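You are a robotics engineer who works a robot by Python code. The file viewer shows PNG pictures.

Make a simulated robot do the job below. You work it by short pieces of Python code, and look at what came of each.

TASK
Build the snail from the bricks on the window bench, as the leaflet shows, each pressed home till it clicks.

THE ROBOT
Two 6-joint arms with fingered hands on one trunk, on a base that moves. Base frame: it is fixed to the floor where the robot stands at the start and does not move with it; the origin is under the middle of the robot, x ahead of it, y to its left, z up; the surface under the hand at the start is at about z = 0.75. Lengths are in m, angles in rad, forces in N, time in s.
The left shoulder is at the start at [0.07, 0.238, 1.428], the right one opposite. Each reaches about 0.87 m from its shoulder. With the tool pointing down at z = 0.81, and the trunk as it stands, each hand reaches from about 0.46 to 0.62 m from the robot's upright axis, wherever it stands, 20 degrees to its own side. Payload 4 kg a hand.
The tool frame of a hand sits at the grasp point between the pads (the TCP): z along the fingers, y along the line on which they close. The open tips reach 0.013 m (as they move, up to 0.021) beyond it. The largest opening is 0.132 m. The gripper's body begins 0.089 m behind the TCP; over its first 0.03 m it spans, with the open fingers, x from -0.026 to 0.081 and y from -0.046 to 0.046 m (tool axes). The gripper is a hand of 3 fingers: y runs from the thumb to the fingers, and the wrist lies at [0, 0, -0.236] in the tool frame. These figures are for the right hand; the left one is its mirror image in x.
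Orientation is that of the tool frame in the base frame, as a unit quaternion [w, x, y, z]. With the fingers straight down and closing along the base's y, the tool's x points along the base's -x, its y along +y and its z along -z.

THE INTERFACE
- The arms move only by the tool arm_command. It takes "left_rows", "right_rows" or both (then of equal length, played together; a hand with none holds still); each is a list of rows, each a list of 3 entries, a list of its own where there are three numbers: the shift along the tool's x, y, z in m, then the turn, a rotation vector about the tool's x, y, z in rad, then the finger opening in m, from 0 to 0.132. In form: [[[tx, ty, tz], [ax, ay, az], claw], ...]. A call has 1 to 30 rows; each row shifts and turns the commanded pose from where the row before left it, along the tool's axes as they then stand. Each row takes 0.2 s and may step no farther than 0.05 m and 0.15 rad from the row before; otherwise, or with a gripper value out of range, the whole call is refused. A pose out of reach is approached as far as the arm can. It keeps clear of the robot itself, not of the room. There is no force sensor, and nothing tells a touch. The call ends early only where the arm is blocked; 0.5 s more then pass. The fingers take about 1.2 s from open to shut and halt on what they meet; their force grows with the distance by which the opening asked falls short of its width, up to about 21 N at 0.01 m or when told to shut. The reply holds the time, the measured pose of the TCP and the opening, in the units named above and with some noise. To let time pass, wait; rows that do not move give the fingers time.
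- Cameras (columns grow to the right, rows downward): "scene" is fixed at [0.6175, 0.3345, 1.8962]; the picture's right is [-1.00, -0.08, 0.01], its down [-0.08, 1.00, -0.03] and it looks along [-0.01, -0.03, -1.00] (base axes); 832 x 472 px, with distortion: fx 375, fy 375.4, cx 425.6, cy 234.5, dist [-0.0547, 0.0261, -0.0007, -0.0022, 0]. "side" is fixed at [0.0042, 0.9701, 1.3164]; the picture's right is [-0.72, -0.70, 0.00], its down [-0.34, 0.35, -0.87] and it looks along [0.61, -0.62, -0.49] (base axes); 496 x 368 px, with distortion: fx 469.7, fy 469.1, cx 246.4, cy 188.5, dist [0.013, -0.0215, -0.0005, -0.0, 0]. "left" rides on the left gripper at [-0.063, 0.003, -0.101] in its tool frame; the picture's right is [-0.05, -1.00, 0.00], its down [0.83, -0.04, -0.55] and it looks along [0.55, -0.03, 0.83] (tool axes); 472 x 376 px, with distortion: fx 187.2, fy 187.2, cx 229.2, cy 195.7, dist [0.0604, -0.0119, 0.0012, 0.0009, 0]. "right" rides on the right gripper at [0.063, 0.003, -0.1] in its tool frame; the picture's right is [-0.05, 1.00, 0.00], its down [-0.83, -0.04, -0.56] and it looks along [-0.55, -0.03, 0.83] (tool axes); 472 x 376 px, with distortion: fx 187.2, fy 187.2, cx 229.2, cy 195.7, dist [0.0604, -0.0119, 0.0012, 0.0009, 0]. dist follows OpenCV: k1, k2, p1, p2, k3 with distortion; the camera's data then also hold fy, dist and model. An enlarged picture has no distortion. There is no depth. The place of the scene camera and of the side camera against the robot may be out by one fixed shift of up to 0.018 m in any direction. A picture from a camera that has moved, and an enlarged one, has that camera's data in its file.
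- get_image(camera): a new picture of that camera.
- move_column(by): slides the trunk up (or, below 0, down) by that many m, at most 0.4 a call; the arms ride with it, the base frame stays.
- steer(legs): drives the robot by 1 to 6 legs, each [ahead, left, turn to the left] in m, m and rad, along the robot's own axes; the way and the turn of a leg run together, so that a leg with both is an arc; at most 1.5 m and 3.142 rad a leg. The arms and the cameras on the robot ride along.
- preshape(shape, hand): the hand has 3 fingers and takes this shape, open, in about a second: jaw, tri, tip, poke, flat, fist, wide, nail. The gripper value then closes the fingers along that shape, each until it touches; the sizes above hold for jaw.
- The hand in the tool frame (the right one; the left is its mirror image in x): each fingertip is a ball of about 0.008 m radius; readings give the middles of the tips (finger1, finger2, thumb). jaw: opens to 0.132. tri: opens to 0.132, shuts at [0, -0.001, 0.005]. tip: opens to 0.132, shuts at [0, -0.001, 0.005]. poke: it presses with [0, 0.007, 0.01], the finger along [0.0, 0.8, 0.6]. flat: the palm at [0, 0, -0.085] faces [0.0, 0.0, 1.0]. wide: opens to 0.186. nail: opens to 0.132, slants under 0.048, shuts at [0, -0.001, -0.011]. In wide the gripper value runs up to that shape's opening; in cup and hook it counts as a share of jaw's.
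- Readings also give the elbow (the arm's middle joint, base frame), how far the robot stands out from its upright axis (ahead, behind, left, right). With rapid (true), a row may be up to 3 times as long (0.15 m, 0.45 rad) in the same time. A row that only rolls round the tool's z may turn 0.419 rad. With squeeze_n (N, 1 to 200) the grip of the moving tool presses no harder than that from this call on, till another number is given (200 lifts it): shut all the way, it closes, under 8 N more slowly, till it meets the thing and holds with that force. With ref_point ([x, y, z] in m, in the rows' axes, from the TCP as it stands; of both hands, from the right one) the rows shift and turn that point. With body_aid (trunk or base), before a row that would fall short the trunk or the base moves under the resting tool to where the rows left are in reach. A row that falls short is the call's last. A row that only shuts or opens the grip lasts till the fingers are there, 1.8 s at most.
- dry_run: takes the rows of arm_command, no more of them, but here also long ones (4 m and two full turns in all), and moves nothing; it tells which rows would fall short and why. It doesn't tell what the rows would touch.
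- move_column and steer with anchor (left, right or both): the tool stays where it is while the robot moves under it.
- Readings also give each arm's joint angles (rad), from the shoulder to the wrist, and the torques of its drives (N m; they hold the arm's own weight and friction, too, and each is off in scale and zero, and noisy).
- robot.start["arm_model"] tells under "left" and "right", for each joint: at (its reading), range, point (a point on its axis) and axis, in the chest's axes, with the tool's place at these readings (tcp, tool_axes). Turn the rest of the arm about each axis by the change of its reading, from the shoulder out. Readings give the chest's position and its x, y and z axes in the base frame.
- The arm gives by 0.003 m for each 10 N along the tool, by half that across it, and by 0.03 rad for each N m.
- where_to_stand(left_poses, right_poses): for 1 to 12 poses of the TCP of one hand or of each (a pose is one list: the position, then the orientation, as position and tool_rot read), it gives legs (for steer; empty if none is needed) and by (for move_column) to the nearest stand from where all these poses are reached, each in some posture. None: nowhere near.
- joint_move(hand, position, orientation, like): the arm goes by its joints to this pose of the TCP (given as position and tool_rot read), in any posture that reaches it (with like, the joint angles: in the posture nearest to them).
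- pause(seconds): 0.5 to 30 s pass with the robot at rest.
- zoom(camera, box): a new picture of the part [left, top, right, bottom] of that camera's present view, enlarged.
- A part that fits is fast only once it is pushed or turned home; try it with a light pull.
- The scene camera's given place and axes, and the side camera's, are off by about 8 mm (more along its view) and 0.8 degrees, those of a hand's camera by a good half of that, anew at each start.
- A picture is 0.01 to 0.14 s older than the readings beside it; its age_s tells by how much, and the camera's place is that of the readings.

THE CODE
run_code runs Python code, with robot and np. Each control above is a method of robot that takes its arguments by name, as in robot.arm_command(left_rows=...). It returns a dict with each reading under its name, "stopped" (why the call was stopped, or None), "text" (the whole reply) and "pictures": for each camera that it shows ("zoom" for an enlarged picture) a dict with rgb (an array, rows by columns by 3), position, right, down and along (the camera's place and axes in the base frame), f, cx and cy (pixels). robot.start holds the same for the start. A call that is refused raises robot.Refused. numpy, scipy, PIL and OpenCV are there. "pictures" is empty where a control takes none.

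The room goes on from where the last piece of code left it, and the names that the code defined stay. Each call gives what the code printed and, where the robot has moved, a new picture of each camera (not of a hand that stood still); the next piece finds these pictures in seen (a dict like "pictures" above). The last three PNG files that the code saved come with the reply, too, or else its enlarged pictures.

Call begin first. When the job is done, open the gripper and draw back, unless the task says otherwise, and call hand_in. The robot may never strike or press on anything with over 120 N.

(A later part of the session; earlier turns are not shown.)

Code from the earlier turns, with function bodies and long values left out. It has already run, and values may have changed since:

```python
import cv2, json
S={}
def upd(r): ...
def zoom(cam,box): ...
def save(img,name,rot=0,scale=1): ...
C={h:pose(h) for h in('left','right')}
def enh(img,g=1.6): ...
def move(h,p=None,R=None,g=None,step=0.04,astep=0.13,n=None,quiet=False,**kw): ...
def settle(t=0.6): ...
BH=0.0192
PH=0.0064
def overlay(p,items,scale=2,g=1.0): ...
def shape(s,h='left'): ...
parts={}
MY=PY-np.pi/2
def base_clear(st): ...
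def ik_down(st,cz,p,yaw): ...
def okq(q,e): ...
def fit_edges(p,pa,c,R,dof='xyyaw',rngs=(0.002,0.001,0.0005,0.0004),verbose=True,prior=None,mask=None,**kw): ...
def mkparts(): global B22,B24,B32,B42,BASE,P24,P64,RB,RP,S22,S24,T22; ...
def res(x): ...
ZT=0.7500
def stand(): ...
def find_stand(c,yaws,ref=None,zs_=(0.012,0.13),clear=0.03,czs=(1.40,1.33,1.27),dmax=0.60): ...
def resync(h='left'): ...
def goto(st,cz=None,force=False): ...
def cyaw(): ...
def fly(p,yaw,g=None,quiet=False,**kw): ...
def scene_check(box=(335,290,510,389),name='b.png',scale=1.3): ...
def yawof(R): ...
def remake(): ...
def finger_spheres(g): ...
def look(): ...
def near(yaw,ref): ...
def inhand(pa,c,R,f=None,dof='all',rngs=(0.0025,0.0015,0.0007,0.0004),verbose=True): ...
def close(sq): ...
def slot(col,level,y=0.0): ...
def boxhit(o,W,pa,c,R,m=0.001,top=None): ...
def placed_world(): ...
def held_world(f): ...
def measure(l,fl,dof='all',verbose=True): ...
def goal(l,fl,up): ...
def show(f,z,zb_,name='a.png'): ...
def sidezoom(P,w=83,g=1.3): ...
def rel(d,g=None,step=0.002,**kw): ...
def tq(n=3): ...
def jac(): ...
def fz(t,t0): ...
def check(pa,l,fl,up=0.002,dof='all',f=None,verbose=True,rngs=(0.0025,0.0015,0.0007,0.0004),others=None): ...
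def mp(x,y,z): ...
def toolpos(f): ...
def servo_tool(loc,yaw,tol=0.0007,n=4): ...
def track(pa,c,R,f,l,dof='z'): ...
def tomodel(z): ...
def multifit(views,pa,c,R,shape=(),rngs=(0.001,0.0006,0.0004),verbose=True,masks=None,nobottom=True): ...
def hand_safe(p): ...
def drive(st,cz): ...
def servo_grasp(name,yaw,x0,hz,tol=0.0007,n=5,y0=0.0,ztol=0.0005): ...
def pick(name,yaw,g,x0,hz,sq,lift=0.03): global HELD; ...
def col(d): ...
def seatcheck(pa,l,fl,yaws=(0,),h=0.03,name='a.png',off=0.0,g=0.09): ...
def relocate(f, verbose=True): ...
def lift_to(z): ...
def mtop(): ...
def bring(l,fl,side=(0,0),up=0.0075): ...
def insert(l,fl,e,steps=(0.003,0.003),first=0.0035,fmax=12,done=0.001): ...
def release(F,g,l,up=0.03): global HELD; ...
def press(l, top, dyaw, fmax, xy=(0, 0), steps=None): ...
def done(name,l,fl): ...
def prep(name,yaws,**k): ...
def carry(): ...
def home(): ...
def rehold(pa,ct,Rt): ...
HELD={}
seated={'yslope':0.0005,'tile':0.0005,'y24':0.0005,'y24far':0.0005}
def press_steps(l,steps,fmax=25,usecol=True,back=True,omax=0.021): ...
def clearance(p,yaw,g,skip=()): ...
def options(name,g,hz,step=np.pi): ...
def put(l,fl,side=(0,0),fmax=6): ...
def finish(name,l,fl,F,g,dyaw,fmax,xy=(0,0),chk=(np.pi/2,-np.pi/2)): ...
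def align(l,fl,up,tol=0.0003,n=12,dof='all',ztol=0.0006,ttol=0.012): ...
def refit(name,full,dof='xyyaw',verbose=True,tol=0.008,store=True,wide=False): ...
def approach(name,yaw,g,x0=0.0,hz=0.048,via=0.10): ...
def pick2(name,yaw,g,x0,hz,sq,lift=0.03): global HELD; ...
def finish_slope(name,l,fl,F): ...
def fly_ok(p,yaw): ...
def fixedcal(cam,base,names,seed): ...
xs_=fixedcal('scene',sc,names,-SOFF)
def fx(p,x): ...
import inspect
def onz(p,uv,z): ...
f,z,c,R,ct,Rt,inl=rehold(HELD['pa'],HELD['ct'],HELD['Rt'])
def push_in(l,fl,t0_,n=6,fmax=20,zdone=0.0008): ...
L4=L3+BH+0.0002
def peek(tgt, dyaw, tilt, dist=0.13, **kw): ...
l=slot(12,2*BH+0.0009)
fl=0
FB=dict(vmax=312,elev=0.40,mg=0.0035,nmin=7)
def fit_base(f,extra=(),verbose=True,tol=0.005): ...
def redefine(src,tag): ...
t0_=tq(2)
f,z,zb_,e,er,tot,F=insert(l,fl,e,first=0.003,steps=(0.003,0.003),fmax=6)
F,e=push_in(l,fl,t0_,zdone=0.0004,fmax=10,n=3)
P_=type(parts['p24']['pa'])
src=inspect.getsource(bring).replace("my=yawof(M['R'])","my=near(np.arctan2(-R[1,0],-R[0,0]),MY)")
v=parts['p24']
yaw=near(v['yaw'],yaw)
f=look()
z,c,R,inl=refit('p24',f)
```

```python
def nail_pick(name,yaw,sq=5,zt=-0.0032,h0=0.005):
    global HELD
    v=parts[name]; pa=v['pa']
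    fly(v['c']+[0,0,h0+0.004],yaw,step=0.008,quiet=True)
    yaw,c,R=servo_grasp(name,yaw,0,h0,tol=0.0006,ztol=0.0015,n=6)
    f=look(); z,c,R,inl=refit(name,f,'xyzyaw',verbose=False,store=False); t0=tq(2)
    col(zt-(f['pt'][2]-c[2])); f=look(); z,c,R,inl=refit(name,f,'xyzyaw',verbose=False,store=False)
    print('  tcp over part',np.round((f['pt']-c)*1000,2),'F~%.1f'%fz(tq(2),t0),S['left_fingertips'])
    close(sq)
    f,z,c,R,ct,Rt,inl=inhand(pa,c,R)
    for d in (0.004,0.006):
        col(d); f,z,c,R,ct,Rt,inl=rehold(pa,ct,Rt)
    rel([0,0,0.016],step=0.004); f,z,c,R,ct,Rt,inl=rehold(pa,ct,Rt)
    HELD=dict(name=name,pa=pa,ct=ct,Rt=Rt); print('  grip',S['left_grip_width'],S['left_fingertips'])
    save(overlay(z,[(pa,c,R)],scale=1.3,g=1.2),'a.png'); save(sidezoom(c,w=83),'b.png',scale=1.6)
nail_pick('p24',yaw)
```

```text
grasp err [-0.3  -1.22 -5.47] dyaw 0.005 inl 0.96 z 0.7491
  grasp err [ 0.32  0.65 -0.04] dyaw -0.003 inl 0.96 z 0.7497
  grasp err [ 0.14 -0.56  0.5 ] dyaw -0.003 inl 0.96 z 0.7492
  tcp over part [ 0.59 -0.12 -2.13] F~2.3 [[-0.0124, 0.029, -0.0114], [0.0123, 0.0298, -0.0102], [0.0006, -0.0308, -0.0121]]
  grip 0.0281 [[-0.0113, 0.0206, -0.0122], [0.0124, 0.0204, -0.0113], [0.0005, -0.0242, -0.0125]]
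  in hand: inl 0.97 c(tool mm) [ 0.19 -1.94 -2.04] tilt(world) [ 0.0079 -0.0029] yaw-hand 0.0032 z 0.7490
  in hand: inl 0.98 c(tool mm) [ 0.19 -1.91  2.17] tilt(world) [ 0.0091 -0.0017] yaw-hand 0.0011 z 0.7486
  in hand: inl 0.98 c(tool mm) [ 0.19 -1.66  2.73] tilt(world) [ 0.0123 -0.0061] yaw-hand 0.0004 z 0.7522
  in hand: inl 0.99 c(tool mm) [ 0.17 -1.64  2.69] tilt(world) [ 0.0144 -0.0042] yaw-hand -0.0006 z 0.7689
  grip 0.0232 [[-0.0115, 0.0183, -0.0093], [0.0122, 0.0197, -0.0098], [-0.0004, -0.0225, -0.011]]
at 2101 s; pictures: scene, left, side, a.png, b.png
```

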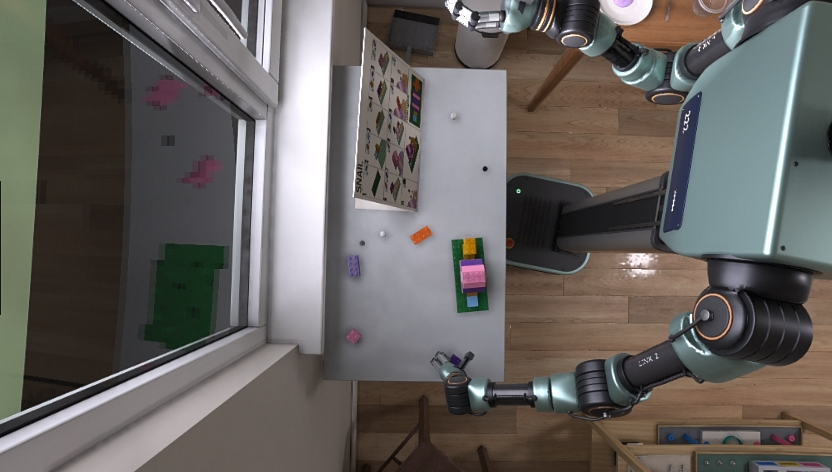

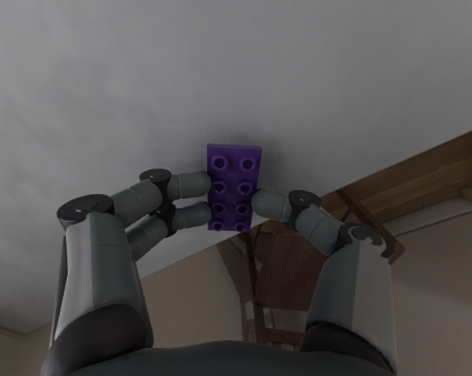

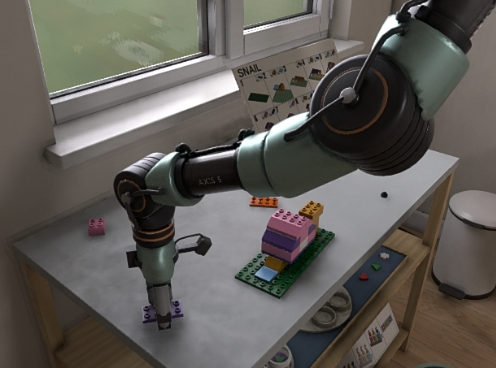

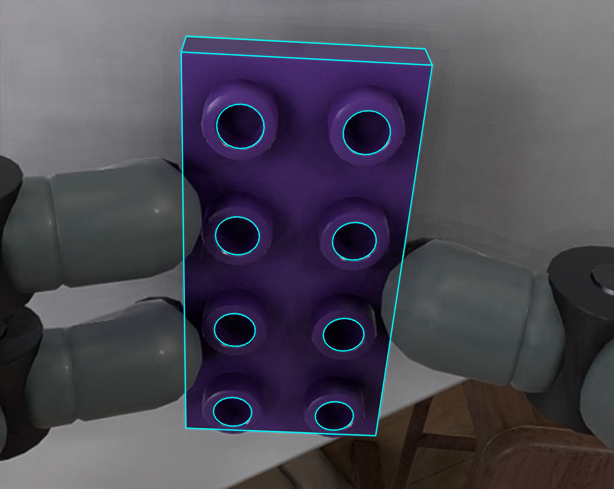

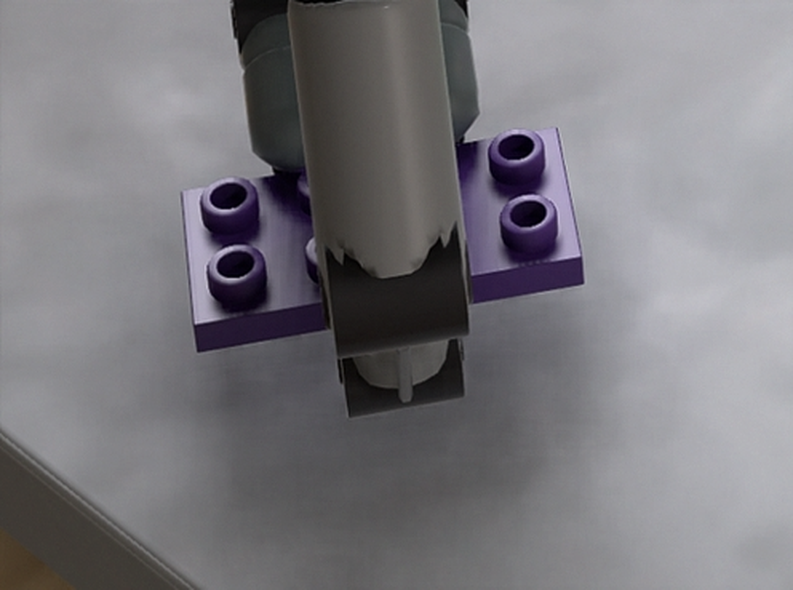

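```python
home()
f,z,c,R,ct,Rt,inl=rehold(HELD['pa'],HELD['ct'],HELD['Rt']); assert inl>0.7; HELD.update(ct=ct,Rt=Rt)
L5=L4+BH+0.0002
l=slot(6.5,L5); fl=-0.5
f,z,zb_,e,er=bring(l,fl); show(f,z,zb_)
save(sidezoom(mp(*(l+[0,0,0.0])),w=83),'b.png',scale=1.6)
```

```text
stand (-0.0023, 0.0991, -0.098) chest z 1.401 hand [0.4698 0.3957 0.9001] clear 0.117
  in hand: inl 0.42 c(tool mm) [-1.71 -4.45  9.65] tilt(world) [-0.2486  0.0916] yaw-hand 0.1378 z 0.8907
Traceback (most recent call last):
  File "code140", line 2, in <module>
    f,z,c,R,ct,Rt,inl=rehold(HELD['pa'],HELD['ct'],HELD['Rt']); assert inl>0.7; HELD.update(ct=ct,Rt=Rt)
                                                                       ^^^^^^^
AssertionError
at 2108 s; pictures: scene, right, left, side, 4431_zoom.png
```

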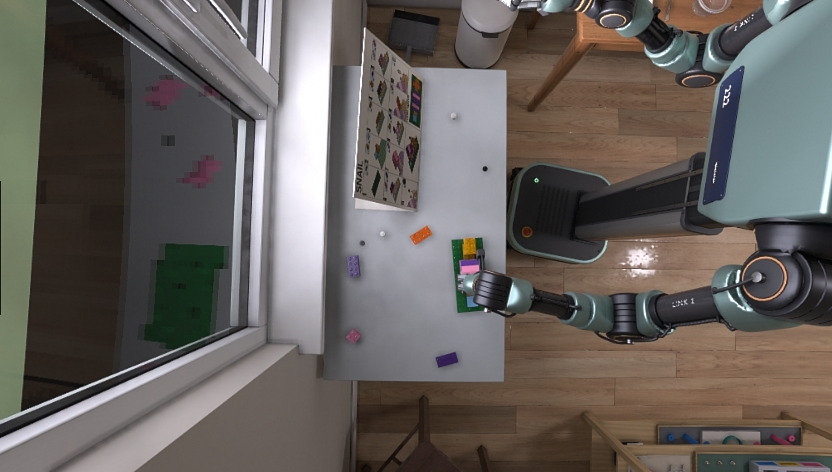

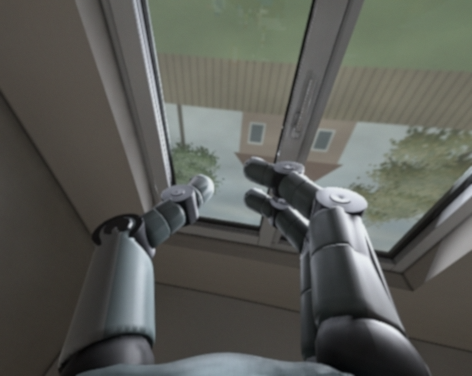

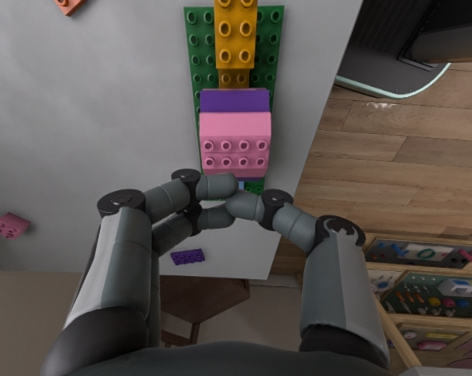

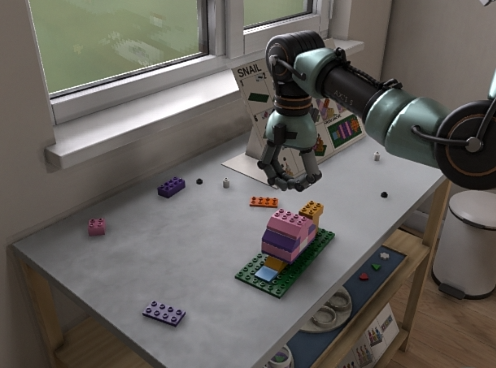

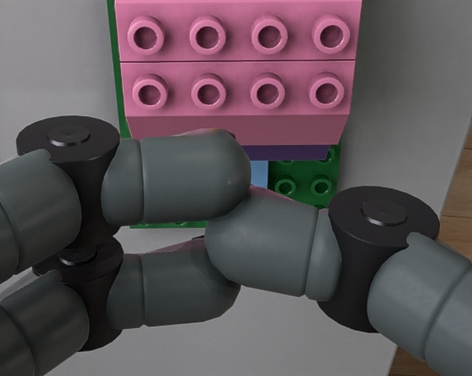

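```python
HELD={}
zs=zoom('scene',[380,320,519,399]); q=fx(zs,xs_)
hsv=cv2.cvtColor(zs['rgb'],cv2.COLOR_RGB2HSV); m=((hsv[...,0]>120)&(hsv[...,0]<150)&(hsv[...,1]>90)).astype(np.uint8)
cn=max(cv2.findContours(m,cv2.RETR_EXTERNAL,cv2.CHAIN_APPROX_NONE)[0],key=cv2.contourArea); bx=cv2.boxPoints(cv2.minAreaRect(cn))
Pw=np.array([onz(q,b_,ZT+0.006) for b_ in bx]); e1,e2=Pw[1]-Pw[0],Pw[2]-Pw[1]; e_=e1 if np.linalg.norm(e1)>np.linalg.norm(e2) else e2
print(Pw.mean(0),np.arctan2(e_[1],e_[0]),np.linalg.norm(e1),np.linalg.norm(e2))
save(enh(zs['rgb'],1.2),'a.png')
```

```text
[0.513  0.6504 0.756 ] -2.7926405449585117 0.06326200046046274 0.03304966574916437
at 2108 s; pictures: a.png
```

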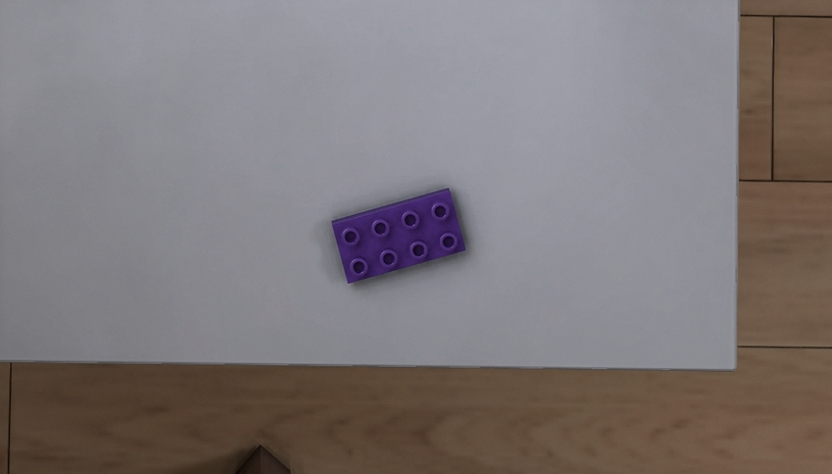

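```python
parts['p24'].update(c=np.array([0.514,0.652,ZT]),yaw=-2.7926)
for st in ((0.05,0.20,-0.1),(0.04,0.24,-0.1),(0.03,0.26,-0.2),(0.03,0.22,-0.1)):
    print(st,round(base_clear(st),3))
    for p_ in ((0.514,0.652,0.747),(0.56,0.5,0.747),(0.465,0.39,0.845),(0.465,0.39,0.89)):
        q,e=ik_down(st,1.40,p_,-2.9); print('   ',p_,np.round(q,2),okq(q,e))
```

```text
(0.05, 0.2, -0.1) 0.058
    (0.514, 0.652, 0.747) [ 0.21  0.49  0.    0.87  0.53 -1.17 -1.57] True
    (0.56, 0.5, 0.747) [ 0.3   0.21  0.    0.93  0.21 -1.25 -1.36] True
    (0.465, 0.39, 0.845) [-0.07 -0.02  0.    1.74 -0.02 -1.67 -1.23] True
    (0.465, 0.39, 0.89) [-0.06 -0.03  0.    1.87 -0.02 -1.81 -1.24] True
(0.04, 0.24, -0.1) 0.065
    (0.514, 0.652, 0.747) [ 0.21  0.43  0.    0.93  0.45 -1.2  -1.5 ] True
    (0.56, 0.5, 0.747) [ 0.34  0.14  0.    0.9   0.14 -1.25 -1.32] True
    (0.465, 0.39, 0.845) [-0.03 -0.14  0.    1.68 -0.14 -1.66 -1.25] True
    (0.465, 0.39, 0.89) [-0.02 -0.17  0.    1.81 -0.17 -1.8  -1.27] True
(0.03, 0.26, -0.2) 0.063
    (0.514, 0.652, 0.747) [ 0.1   0.5   0.    1.02  0.54 -1.19 -1.4 ] True
    (0.56, 0.5, 0.747) [ 0.27  0.2   0.    0.98  0.2  -1.26 -1.25] True
    (0.465, 0.39, 0.845) [-0.05 -0.08  0.    1.71 -0.08 -1.67 -1.14] True
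    (0.465, 0.39, 0.89) [-0.04 -0.09  0.    1.85 -0.09 -1.81 -1.15] True
(0.03, 0.22, -0.1) 0.077
    (0.514, 0.652, 0.747) [ 0.28  0.45  0.    0.81  0.47 -1.17 -1.56] True
    (0.56, 0.5, 0.747) [ 0.39  0.17  0.    0.82  0.17 -1.22 -1.35] True
    (0.465, 0.39, 0.845) [-0.   -0.08  0.    1.66 -0.08 -1.67 -1.24] True
    (0.465, 0.39, 0.89) [ 0.01 -0.09  0.    1.79 -0.09 -1.81 -1.25] True
at 2108 s; pictures: none, as the robot has not moved
```

```python
move('left',g=0.043,quiet=True,squeeze_n=200)
drive((0.05,0.20,-0.1),1.40)
v=parts['p24']; yaw=-2.7926
fly(v['c']+[0,0,0.13],yaw,quiet=True); fly(v['c']+[0,0,0.08],yaw,quiet=True)
f=look(); z,c,R,inl=refit('p24',f,wide=True); assert inl>0.7; yaw=near(v['yaw'],yaw)
fly(v['c']+[0,0,0.03],yaw,quiet=True); f=look(); z,c,R,inl=refit('p24',f); yaw=near(v['yaw'],yaw)
src=inspect.getsource(nail_pick).replace("    rel([0,0,0.016],step=0.004); f,z,c,R,ct,Rt,inl=rehold(pa,ct,Rt)\n","").replace("for d in (0.004,0.006):","for d in (0.003,0.003,0.004,0.005):")
redefine(src,'np2')
nail_pick('p24',yaw)
def watch(tag=''):
    f,z,c,R,ct,Rt,inl=rehold(HELD['pa'],HELD['ct'],HELD['Rt'])
    print('     ',tag,'grip',S['left_grip_width'],S['left_fingertips'],'t',S['time'])
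    assert inl>0.6,'lost it'
    HELD.update(ct=ct,Rt=Rt); return f,z,c,R
for i in range(3): upd(robot.pause(seconds=3)); watch('pause')
```

```text
stand (0.055, 0.1989, -0.098) chest z 1.4003 hand [0.52   0.4951 0.9002] clear 0.053
  p24 inl 0.83 [0.51   0.6538 0.7483] yaw -2.7765 shift mm [-4.   1.8 -1.7] dyaw 0.016
  p24 inl 0.84 [0.5101 0.6538 0.7486] yaw -2.7786 shift mm [ 0.1  0.  -1.4] dyaw -0.002
  grasp err [-0.17  0.37 -5.23] dyaw -0.001 inl 0.82 z 0.7491
  grasp err [-0.65  0.51  0.23] dyaw 0.000 inl 0.89 z 0.7501
  grasp err [ 0.51 -0.08  0.63] dyaw -0.000 inl 0.91 z 0.7499
  tcp over part [ 0.5   0.35 -2.02] F~1.9 [[-0.0117, 0.0296, -0.011], [0.0114, 0.0294, -0.0114], [-0.0001, -0.031, -0.0117]]
  grip 0.0281 [[-0.0119, 0.0212, -0.011], [0.0123, 0.0213, -0.0109], [0.0005, -0.0236, -0.013]]
  in hand: inl 0.96 c(tool mm) [-0.72 -2.03 -2.16] tilt(world) [0.0012 0.0013] yaw-hand -0.0025 z 0.7495
  in hand: inl 0.96 c(tool mm) [-0.65 -2.35  0.34] tilt(world) [ 0.0022 -0.0008] yaw-hand -0.0040 z 0.7493
  in hand: inl 0.97 c(tool mm) [-0.4  -2.55  1.74] tilt(world) [0.0206 0.0056] yaw-hand -0.0018 z 0.7509
  in hand: inl 0.96 c(tool mm) [-0.47 -2.51  1.69] tilt(world) [0.0192 0.005 ] yaw-hand -0.0030 z 0.7556
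  in hand: inl 0.97 c(tool mm) [-0.49 -2.51  1.64] tilt(world) [0.0193 0.0063] yaw-hand -0.0030 z 0.7593
  grip 0.0232 [[-0.0129, 0.0193, -0.0107], [0.012, 0.0195, -0.0103], [0.0004, -0.0236, -0.012]]
  in hand: inl 0.98 c(tool mm) [-0.49 -2.51  1.64] tilt(world) [0.0191 0.0064] yaw-hand -0.0030 z 0.7591
      pause grip 0.0232 [[-0.0129, 0.0193, -0.0107], [0.012, 0.0195, -0.0103], [0.0004, -0.0236, -0.012]] t 2135.4
  in hand: inl 0.97 c(tool mm) [-0.41 -2.3   1.93] tilt(world) [ 0.0331 -0.012 ] yaw-hand -0.0006 z 0.7589
      pause grip 0.0229 [[-0.0117, 0.0191, -0.0103], [0.012, 0.0195, -0.0103], [0.0004, -0.0236, -0.012]] t 2138.9
  in hand: inl 0.99 c(tool mm) [-0.38 -2.46  1.86] tilt(world) [ 0.0186 -0.0077] yaw-hand -0.0013 z 0.7589
      pause grip 0.0232 [[-0.0129, 0.0184, -0.0107], [0.012, 0.0195, -0.0103], [0.0004, -0.0236, -0.012]] t 2142.4
at 2142 s; pictures: scene, right, left, side, a.png, b.png
```

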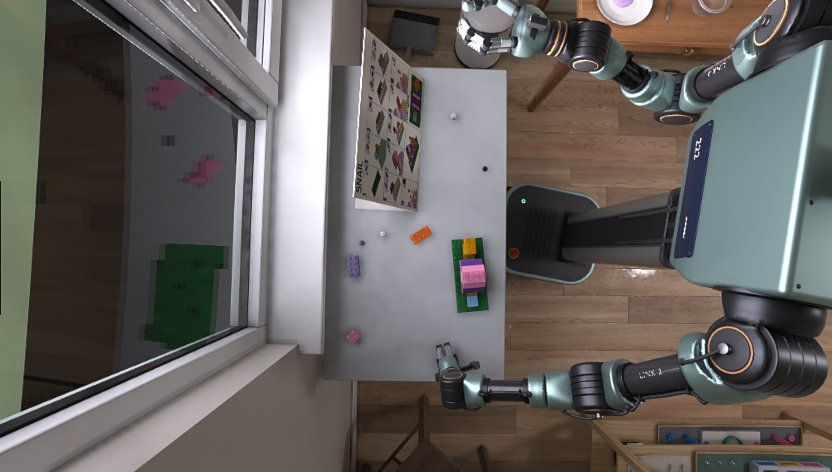

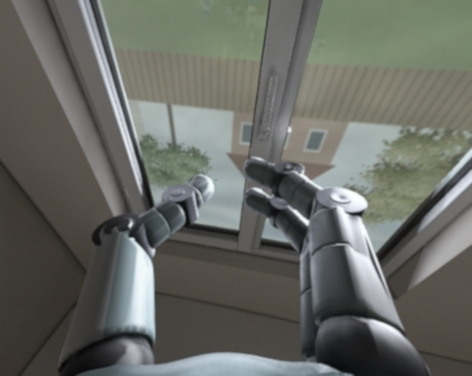

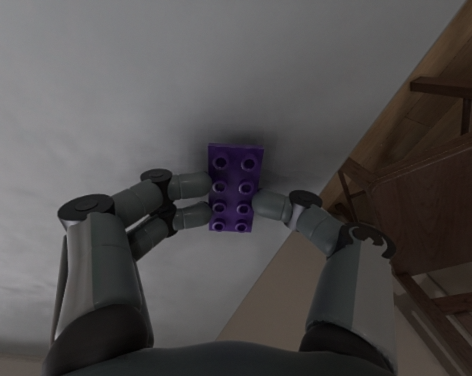

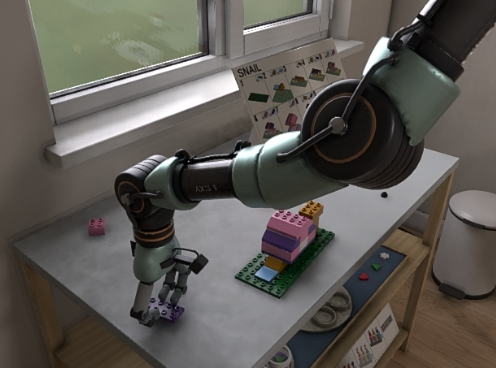

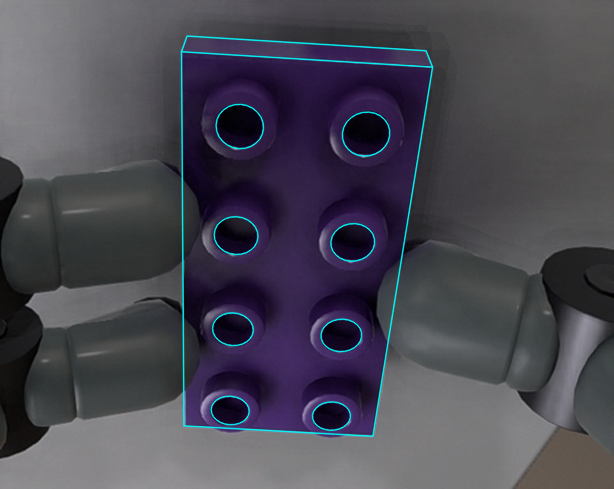

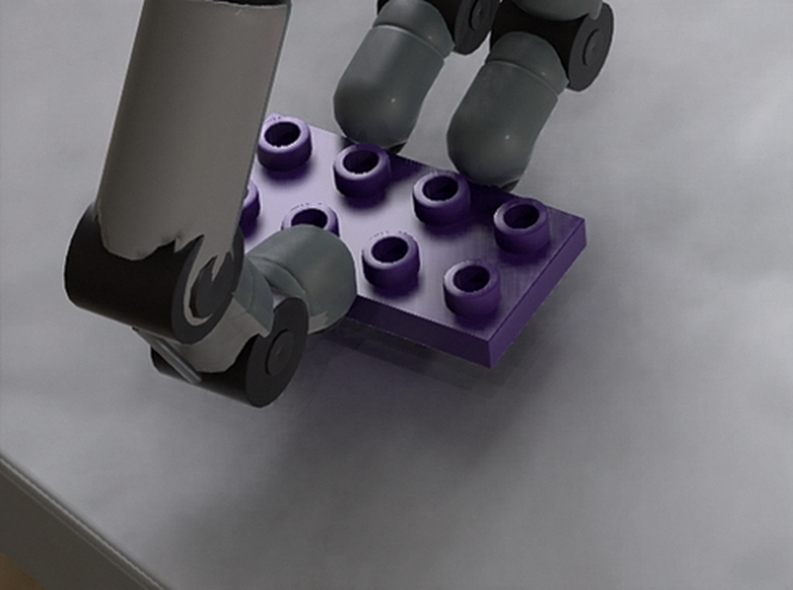

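```python
p0_=C['left'][0].copy()
for k in (1,2,3):
    fly(p0_+(np.array([0.565,0.53,p0_[2]])-p0_)*k/3,cyaw(),step=0.008,quiet=True); watch('slow %d'%k)
rel([0,0.03,0],step=0.03); watch('quick y'); rel([0,-0.03,0],step=0.03); watch('quick -y')
rel([0,0,0.012],step=0.012); watch('up'); rel([0,0,-0.012],step=0.012); f,z,c,R=watch('down')
save(overlay(z,[(HELD['pa'],c,R)],scale=1.3,g=1.2),'a.png'); save(sidezoom(c,w=83),'b.png',scale=1.6)
```

```text
in hand: inl 0.98 c(tool mm) [-0.48 -2.43  1.7 ] tilt(world) [ 0.0153 -0.0065] yaw-hand -0.0009 z 0.7603
      slow 1 grip 0.0232 [[-0.0129, 0.0184, -0.0107], [0.012, 0.0195, -0.0103], [0.0004, -0.0236, -0.012]] t 2144.7
  in hand: inl 0.98 c(tool mm) [-0.5  -2.46  1.73] tilt(world) [ 0.0239 -0.0045] yaw-hand -0.0007 z 0.7581
      slow 2 grip 0.0232 [[-0.0129, 0.0184, -0.0107], [0.012, 0.0195, -0.0103], [0.0004, -0.0236, -0.012]] t 2146.8
  in hand: inl 0.99 c(tool mm) [-0.48 -2.19  1.89] tilt(world) [ 0.0396 -0.0083] yaw-hand 0.0001 z 0.7601
      slow 3 grip 0.0223 [[-0.0122, 0.0184, -0.0104], [0.012, 0.0192, -0.0105], [-0.0001, -0.0233, -0.0122]] t 2149.0
  in hand: inl 0.99 c(tool mm) [-0.46 -2.2   1.95] tilt(world) [ 0.0404 -0.0073] yaw-hand 0.0007 z 0.7596
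      quick y grip 0.0223 [[-0.0122, 0.0184, -0.0104], [0.012, 0.0192, -0.0105], [-0.0001, -0.0233, -0.0122]] t 2150.2
  in hand: inl 0.98 c(tool mm) [-0.51 -2.18  1.9 ] tilt(world) [ 0.0404 -0.0072] yaw-hand 0.0010 z 0.7602
      quick -y grip 0.0223 [[-0.0122, 0.0184, -0.0104], [0.012, 0.0192, -0.0105], [-0.0001, -0.0233, -0.0122]] t 2151.5
  in hand: inl 0.99 c(tool mm) [-0.53 -2.2   1.88] tilt(world) [ 0.0379 -0.0077] yaw-hand -0.0004 z 0.7724
      up grip 0.0223 [[-0.0122, 0.0184, -0.0104], [0.012, 0.0192, -0.0105], [-0.0001, -0.0233, -0.0122]] t 2152.7
  in hand: inl 0.98 c(tool mm) [-0.5  -2.22  1.91] tilt(world) [ 0.0391 -0.0068] yaw-hand 0.0002 z 0.7600
      down grip 0.0223 [[-0.0122, 0.0184, -0.0104], [0.012, 0.0192, -0.0105], [-0.0001, -0.0233, -0.0122]] t 2153.9
at 2154 s; pictures: scene, left, side, a.png, b.png
```

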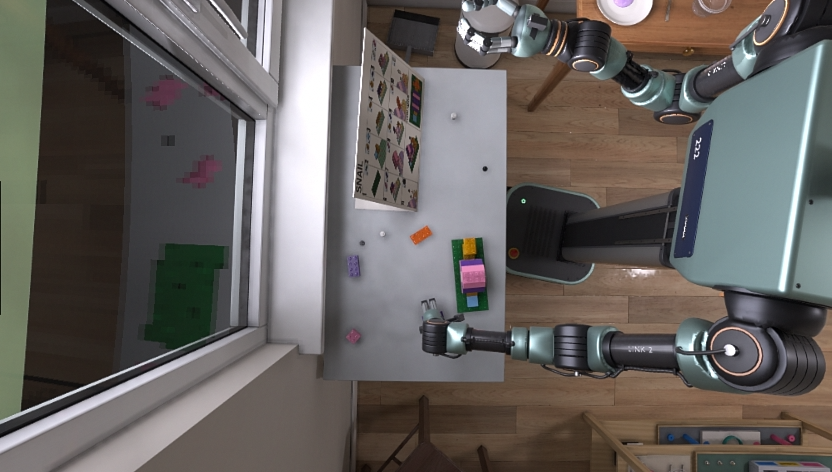

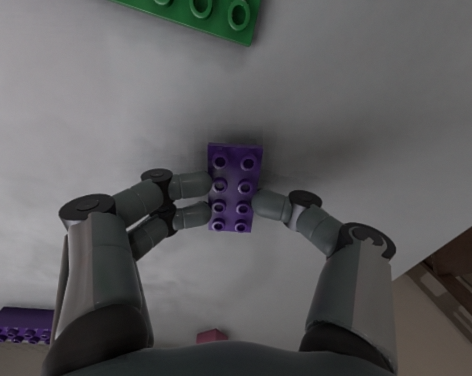

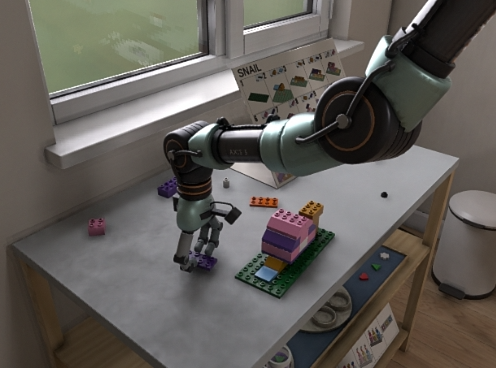

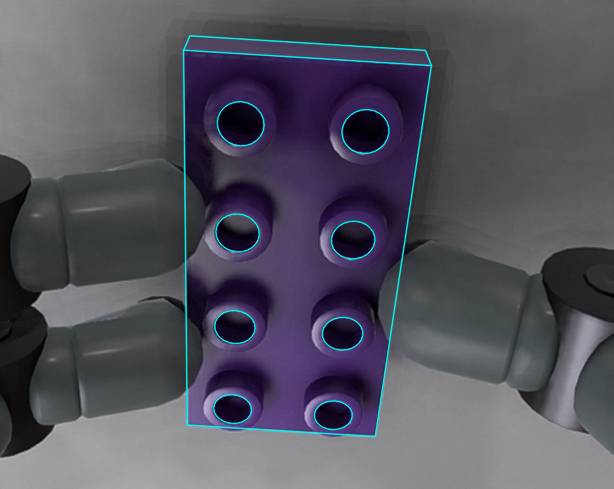

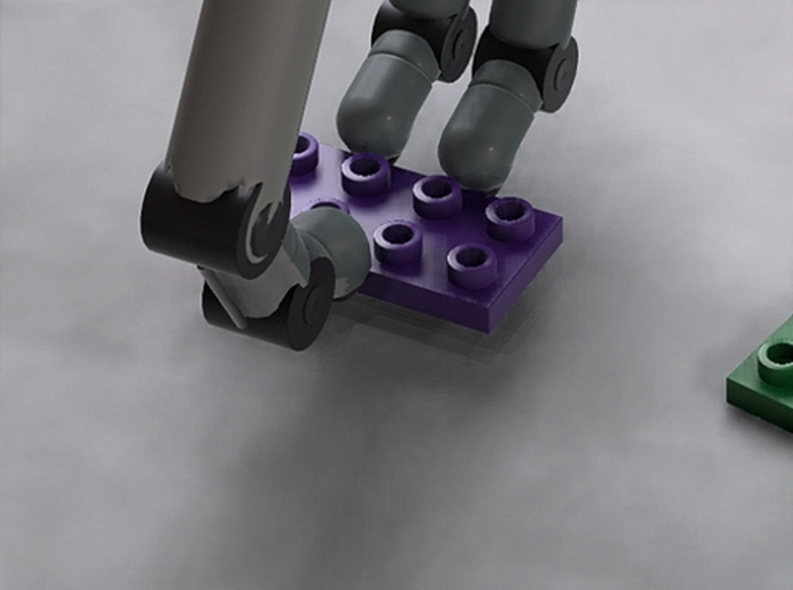

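```python
p0_=C['left'][0].copy()
fly([0.565,0.575,p0_[2]],cyaw(),step=0.012,quiet=True); f,z,c,R=watch('moved')
col(-(c[2]-ZT)-0.002); f,z,c,R=watch('set down')
move('left',g=0.043,quiet=True); settle(0.5); HELD={}
col(0.012); look(); rel([0,0,0.035],step=0.012)
v=parts['p24']; v.update(c=np.r_[c[:2],ZT],yaw=yawof(R)+np.pi/2,pa=P_(2,4,PH)); yaw=near(v['yaw'],cyaw()+np.pi/2)
fly(v['c']+[0,0,0.05],yaw,g=0.072,quiet=True,squeeze_n=200); settle(0.8)
f=look(); z,c,R,inl=refit('p24',f,wide=True); yaw=near(v['yaw'],yaw)
print(S['left_grip_width'],S['left_fingertips'])
for g_ in (0.066,0.075,0.085,0.072):
    move('left',g=g_,quiet=True); settle(0.6); print(g_,S['left_grip_width'],S['left_fingertips'])
fly(v['c']+[0,0,0.024],yaw,quiet=True,step=0.01)
yaw,c,R=servo_grasp('p24',yaw,0,0.018,tol=0.0006,ztol=0.0012,n=6)
save(sidezoom(v['c']+[0,0,0.01],w=83),'b.png',scale=1.6)
```

```text
in hand: inl 0.98 c(tool mm) [-0.49 -2.23  1.97] tilt(world) [ 0.0387 -0.0064] yaw-hand -0.0003 z 0.7606
      moved grip 0.0223 [[-0.0122, 0.0184, -0.0104], [0.012, 0.0192, -0.0105], [-0.0001, -0.0233, -0.0122]] t 2155.5
  in hand: inl 0.95 c(tool mm) [-0.54 -2.41  1.76] tilt(world) [ 0.0031 -0.0032] yaw-hand -0.0024 z 0.7488
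      set down grip 0.0229 [[-0.0121, 0.0182, -0.0106], [0.0117, 0.0187, -0.0108], [-0.0008, -0.0224, -0.0109]] t 2156.8
  p24 inl 0.79 [0.5629 0.5779 0.7496] yaw -1.2103 shift mm [-0.9 -0.1 -0.4] dyaw 0.001
0.0721 [[-0.012, 0.0436, 0.0048], [0.012, 0.0445, 0.005], [-0.0004, -0.0455, 0.0042]]
0.066 0.066 [[-0.013, 0.0403, 0.0023], [0.0125, 0.0413, 0.0013], [0.0, -0.0417, 0.0002]]
0.075 0.0747 [[-0.0123, 0.0448, 0.0057], [0.0114, 0.0455, 0.0046], [0.0007, -0.046, 0.0046]]
0.085 0.0823 [[-0.0124, 0.0495, 0.0054], [0.0118, 0.0497, 0.005], [0.0002, -0.0513, 0.0037]]
0.072 0.0717 [[-0.0112, 0.0435, 0.0043], [0.0125, 0.0428, 0.005], [-0.0003, -0.0454, 0.004]]
  grasp err [-0.7   0.46 -5.54] dyaw -0.006 inl 0.83 z 0.7488
  grasp err [-0.05  0.11 -0.53] dyaw 0.004 inl 0.87 z 0.7490
at 2174 s; pictures: scene, left, side, b.png
```

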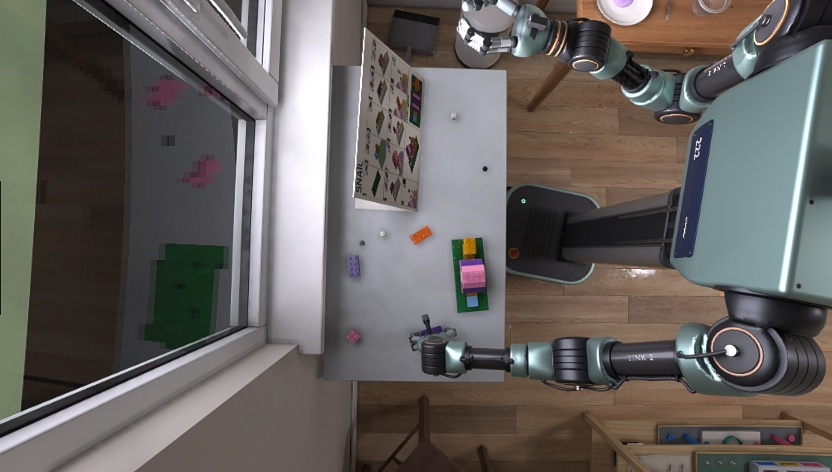

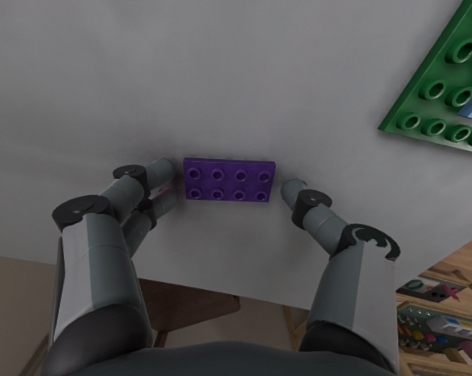

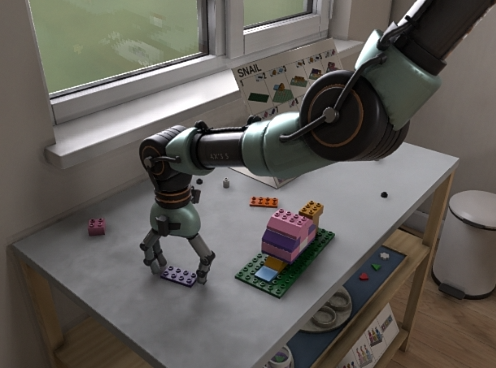

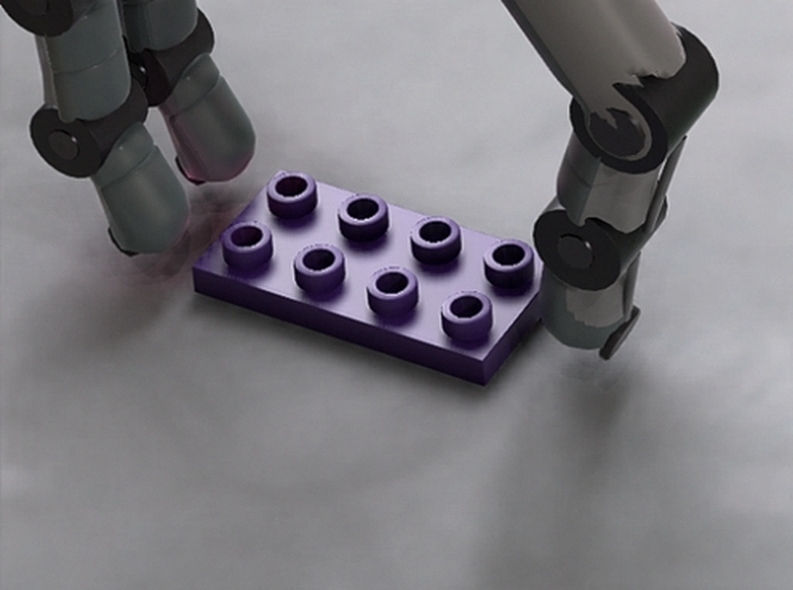

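```python
pa=parts['p24']['pa']; t0_=tq(2)
col(-0.011); settle(0.5); print('F~%.1f'%fz(tq(2),t0_),S['left_fingertips'])
close(6); print('F~%.1f'%fz(tq(2),t0_))
f,z,c,R,ct,Rt,inl=inhand(pa,c,R); HELD=dict(name='p24',pa=pa,ct=ct,Rt=Rt)
for d in (0.003,0.003,0.004,0.005): col(d); f,z,c,R=watch('lift')
for i in range(3): upd(robot.pause(seconds=4)); f,z,c,R=watch('pause')
save(overlay(z,[(HELD['pa'],c,R)],scale=1.3,g=1.2),'a.png'); save(sidezoom(c,w=83),'b.png',scale=1.6)
```

```text
F~9.9 [[-0.0118, 0.044, 0.0043], [0.0117, 0.0438, 0.0046], [-0.0003, -0.0454, 0.004]]
  grip 0.0537 [[-0.0113, 0.033, -0.0086], [0.0117, 0.0328, -0.0084], [-0.0001, -0.0361, -0.0033]]
F~1.8
  in hand: inl 0.86 c(tool mm) [ 0.2  -1.51  7.07] tilt(world) [-0.0051 -0.0205] yaw-hand 0.0036 z 0.7500
  in hand: inl 0.86 c(tool mm) [ 0.2  -1.54  7.09] tilt(world) [-0.0054 -0.0228] yaw-hand 0.0032 z 0.7529
      lift grip 0.0482 [[-0.012, 0.031, -0.0111], [0.0123, 0.0308, -0.0114], [0.0003, -0.0371, -0.0066]] t 2181.7
  in hand: inl 0.87 c(tool mm) [ 0.21 -1.54  7.09] tilt(world) [-0.0053 -0.0233] yaw-hand 0.0037 z 0.7559
      lift grip 0.0482 [[-0.012, 0.031, -0.0111], [0.0123, 0.0308, -0.0114], [0.0003, -0.0371, -0.0066]] t 2182.9
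  in hand: inl 0.86 c(tool mm) [ 0.43 -2.09  7.16] tilt(world) [ 0.0293 -0.0276] yaw-hand 0.0064 z 0.7603
      lift grip 0.0477 [[-0.0123, 0.0305, -0.011], [0.0122, 0.0292, -0.0108], [0.0003, -0.0371, -0.0066]] t 2184.2
  in hand: inl 0.87 c(tool mm) [ 0.46 -2.1   7.19] tilt(world) [ 0.0322 -0.0241] yaw-hand 0.0071 z 0.7649
      lift grip 0.0477 [[-0.0123, 0.0305, -0.011], [0.0122, 0.0292, -0.0108], [0.0003, -0.0371, -0.0066]] t 2185.4
  in hand: inl 0.87 c(tool mm) [ 0.46 -2.1   7.2 ] tilt(world) [ 0.0321 -0.0236] yaw-hand 0.0074 z 0.7649
      pause grip 0.0477 [[-0.0123, 0.0305, -0.011], [0.0122, 0.0292, -0.0108], [0.0003, -0.0371, -0.0066]] t 2189.9
  in hand: inl 0.87 c(tool mm) [ 0.46 -2.1   7.2 ] tilt(world) [ 0.0322 -0.0239] yaw-hand 0.0072 z 0.7649
      pause grip 0.0477 [[-0.0123, 0.0305, -0.011], [0.0122, 0.0292, -0.0108], [0.0003, -0.0371, -0.0066]] t 2194.4
  in hand: inl 0.87 c(tool mm) [ 0.46 -2.1   7.2 ] tilt(world) [ 0.0322 -0.0236] yaw-hand 0.0074 z 0.7649
      pause grip 0.0477 [[-0.0123, 0.0305, -0.011], [0.0122, 0.0292, -0.0108], [0.0003, -0.0371, -0.0066]] t 2198.9
at 2199 s; pictures: scene, right, left, side, a.png, b.png
```

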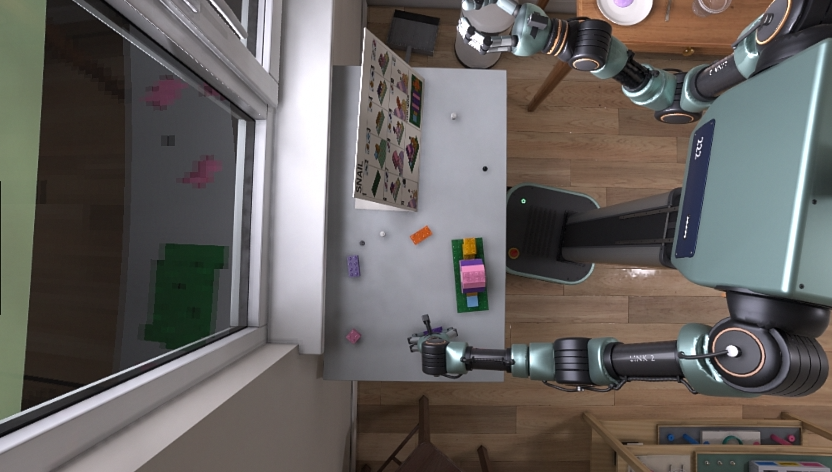

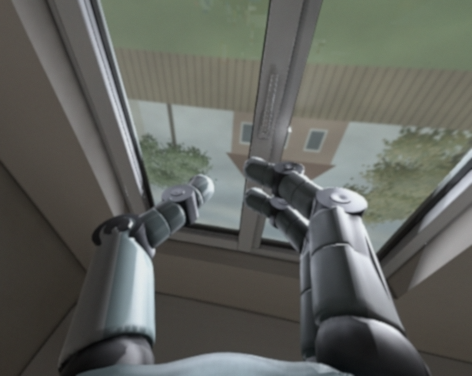

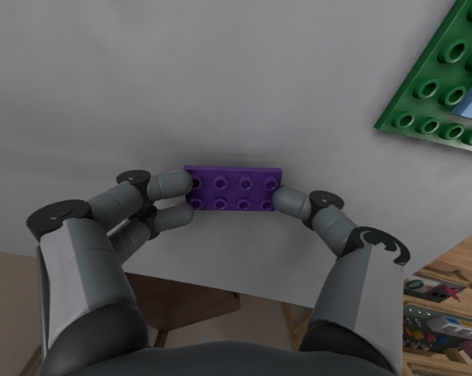

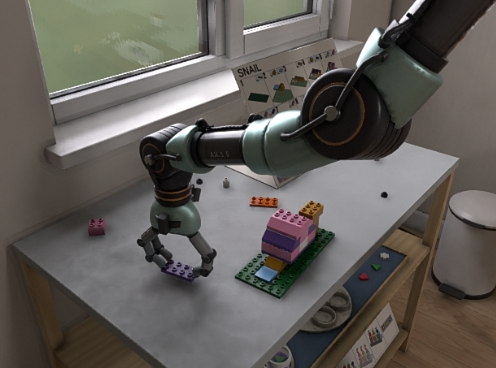

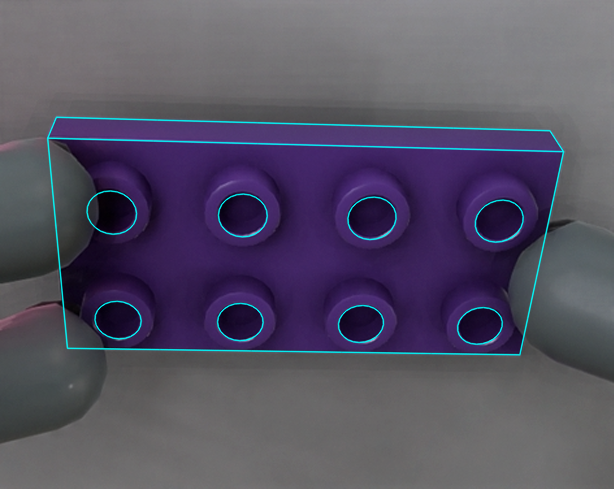

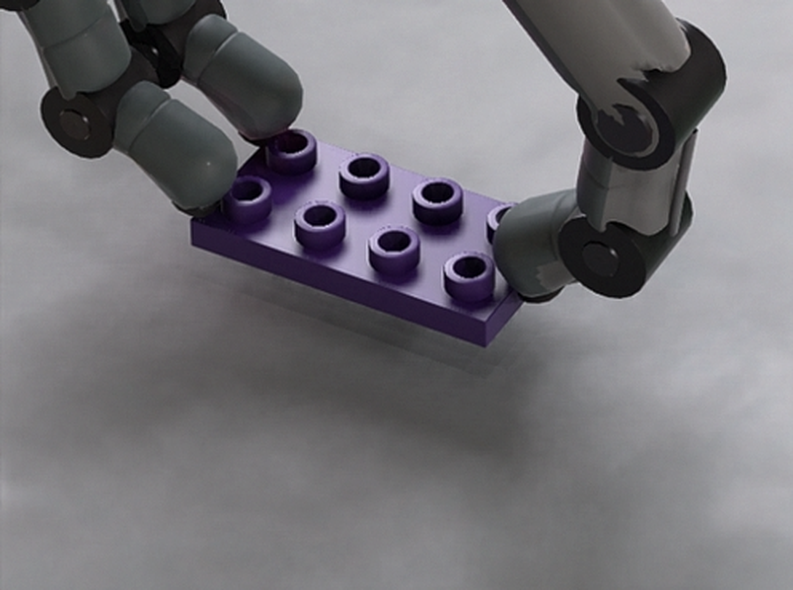

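```python
rel([0.01,-0.04,0],step=0.04); watch('quick'); rel([0,0.03,0],step=0.03); watch('quick back')
rel([0,0,0.012],step=0.012); watch('up'); rel([0,0,-0.012],step=0.012); watch('down')
fly([0.58,0.52,C['left'][0][2]],MY,step=0.012,quiet=True); watch('slow')
fly([0.60,0.42,C['left'][0][2]+0.005],MY,step=0.012,quiet=True); f,z,c,R=watch('slow')
```

```text
in hand: inl 0.86 c(tool mm) [ 0.46 -2.1   7.2 ] tilt(world) [ 0.0335 -0.0246] yaw-hand 0.0075 z 0.7643
      quick grip 0.0477 [[-0.0123, 0.0305, -0.011], [0.0122, 0.0292, -0.0108], [0.0003, -0.0371, -0.0066]] t 2200.3
  in hand: inl 0.86 c(tool mm) [ 0.45 -2.11  7.22] tilt(world) [ 0.0322 -0.0239] yaw-hand 0.0078 z 0.7633
      quick back grip 0.0477 [[-0.0123, 0.0305, -0.011], [0.0122, 0.0292, -0.0108], [0.0003, -0.0371, -0.0066]] t 2201.5
  in hand: inl 0.87 c(tool mm) [ 0.52 -2.12  7.3 ] tilt(world) [ 0.0355 -0.0209] yaw-hand 0.0090 z 0.7748
      up grip 0.0477 [[-0.0123, 0.0305, -0.011], [0.0122, 0.0292, -0.0108], [0.0003, -0.0371, -0.0066]] t 2202.8
  in hand: inl 0.86 c(tool mm) [ 0.46 -2.09  7.22] tilt(world) [ 0.035  -0.0243] yaw-hand 0.0078 z 0.7638
      down grip 0.0477 [[-0.0123, 0.0305, -0.011], [0.0122, 0.0292, -0.0108], [0.0003, -0.0371, -0.0066]] t 2203.9
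  in hand: inl 0.86 c(tool mm) [ 0.46 -2.09  7.25] tilt(world) [ 0.0298 -0.025 ] yaw-hand 0.0082 z 0.7630
      slow grip 0.0477 [[-0.0123, 0.0305, -0.011], [0.0122, 0.0292, -0.0108], [0.0003, -0.0371, -0.0066]] t 2205.8
  in hand: inl 0.86 c(tool mm) [ 0.5  -2.1   7.31] tilt(world) [ 0.0242 -0.0311] yaw-hand 0.0091 z 0.7704
      slow grip 0.0477 [[-0.0123, 0.0305, -0.011], [0.0122, 0.0292, -0.0108], [0.0003, -0.0371, -0.0066]] t 2208.5
at 2208 s; pictures: scene, left, side, 4633_zoom.png, 4637_zoom.png, 4641_zoom.png
```

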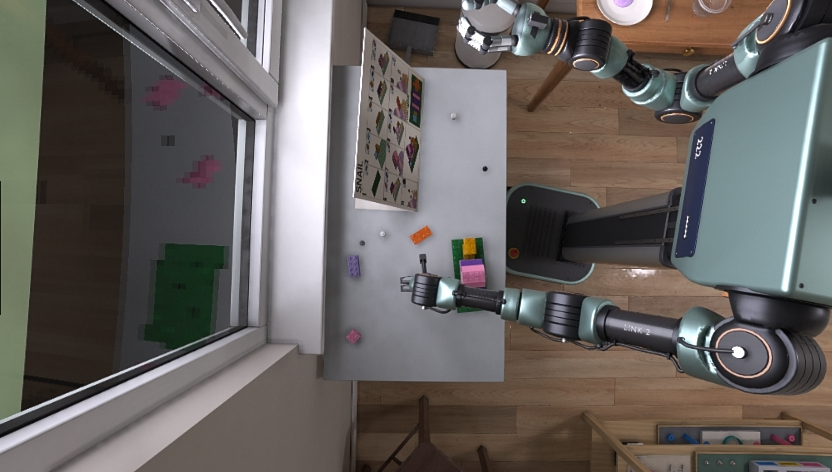

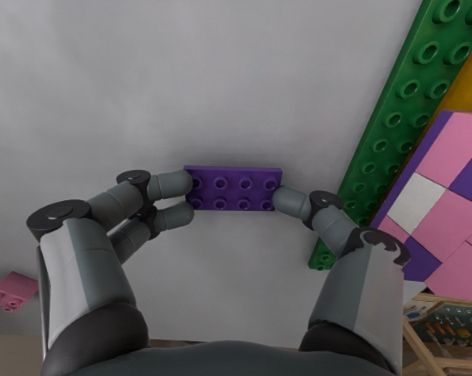

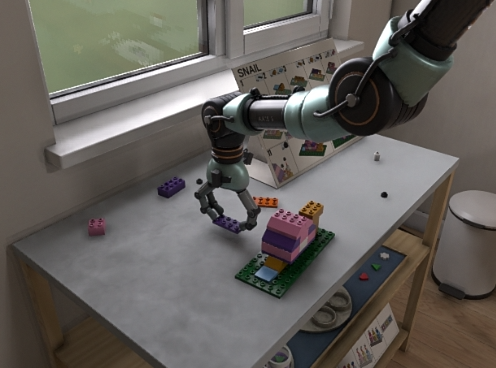

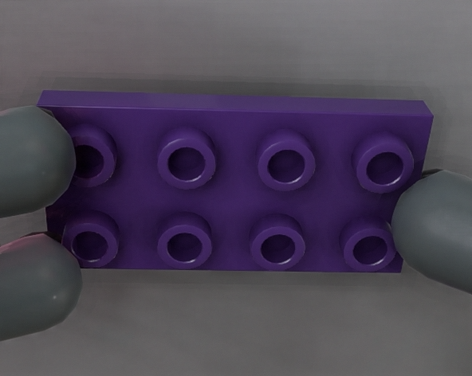

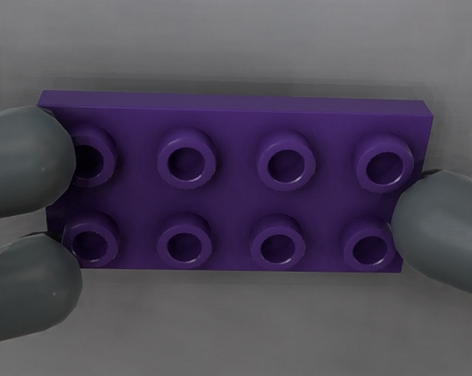

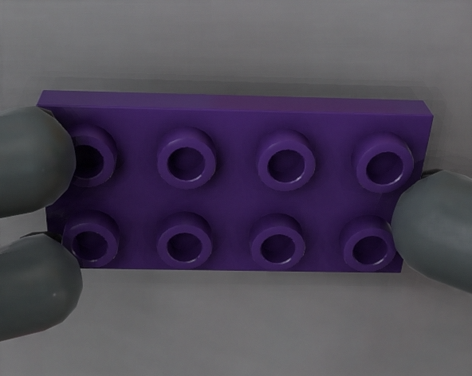

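```python
L5=L4+BH+0.0002; l=slot(6.5,L5); fl=0
fly([0.59,0.412,0.868],MY,step=0.012,quiet=True); watch('high')
p_,R_=goal(l,fl,0.019); move('left',p_,R_,step=0.012,quiet=True)
f,z,zb_,e,er=measure(l,fl)
p_,R_=goal(l,fl,0.0085); move('left',p_,R_,step=0.005,quiet=True)
f,z,zb_,e,er=align(l,fl,0.0075,tol=0.0003,ztol=0.001,n=10); show(f,z,zb_)
if np.abs(e[:2]).max()<0.00045:
    t0_=tq(2); f,z,zb_,e,er,tot,F=insert(l,fl,e,first=0.003,steps=(0.002,),fmax=4); show(f,z,zb_)
save(sidezoom(mp(*(l+[0,0,0.0])),w=83),'b.png',scale=1.6)
```

```text
in hand: inl 0.88 c(tool mm) [ 0.54 -2.08  7.39] tilt(world) [ 0.028  -0.0203] yaw-hand 0.0106 z 0.8602
      high grip 0.0477 [[-0.0123, 0.0305, -0.011], [0.0122, 0.0292, -0.0108], [0.0003, -0.0371, -0.0066]] t 2211.0
  base: 19/19 rms 0.093 [0.4652 0.39   0.7497] yaw -1.3886 tilt [-0.0008  0.0001]
  part vs slot mm [ 0.32 -0.98 19.34] rot [ 0.0021  0.0076 -0.0096] inl 0.91 in tool [ 0.44 -2.03  7.27]
  base: 24/24 rms 0.085 [0.4644 0.3886 0.7506] yaw -1.3895 tilt [-0.001   0.0015]
  part vs slot mm [0.2  0.91 8.19] rot [-0.001   0.0031 -0.0008] inl 0.91 in tool [ 0.46 -2.05  7.26]
  part vs slot mm [ 0.25 -0.21  7.29] rot [-0.0004  0.0022 -0.0017] inl 0.89 in tool [ 0.46 -2.04  7.27]
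  part vs slot mm [-0.38 -0.5   3.07] rot [ 0.0014  0.0034 -0.0016] inl 0.85 in tool [ 0.46 -2.03  7.24]
     F~-0.4 grip 0.0477
  part vs slot mm [-0.45 -0.12  2.03] rot [ 0.0011 -0.0023  0.0024] inl 0.92 in tool [ 0.5  -2.01  7.06]
     F~1.2 grip 0.0477
at 2223 s; pictures: scene, right, left, side, a.png, b.png
```

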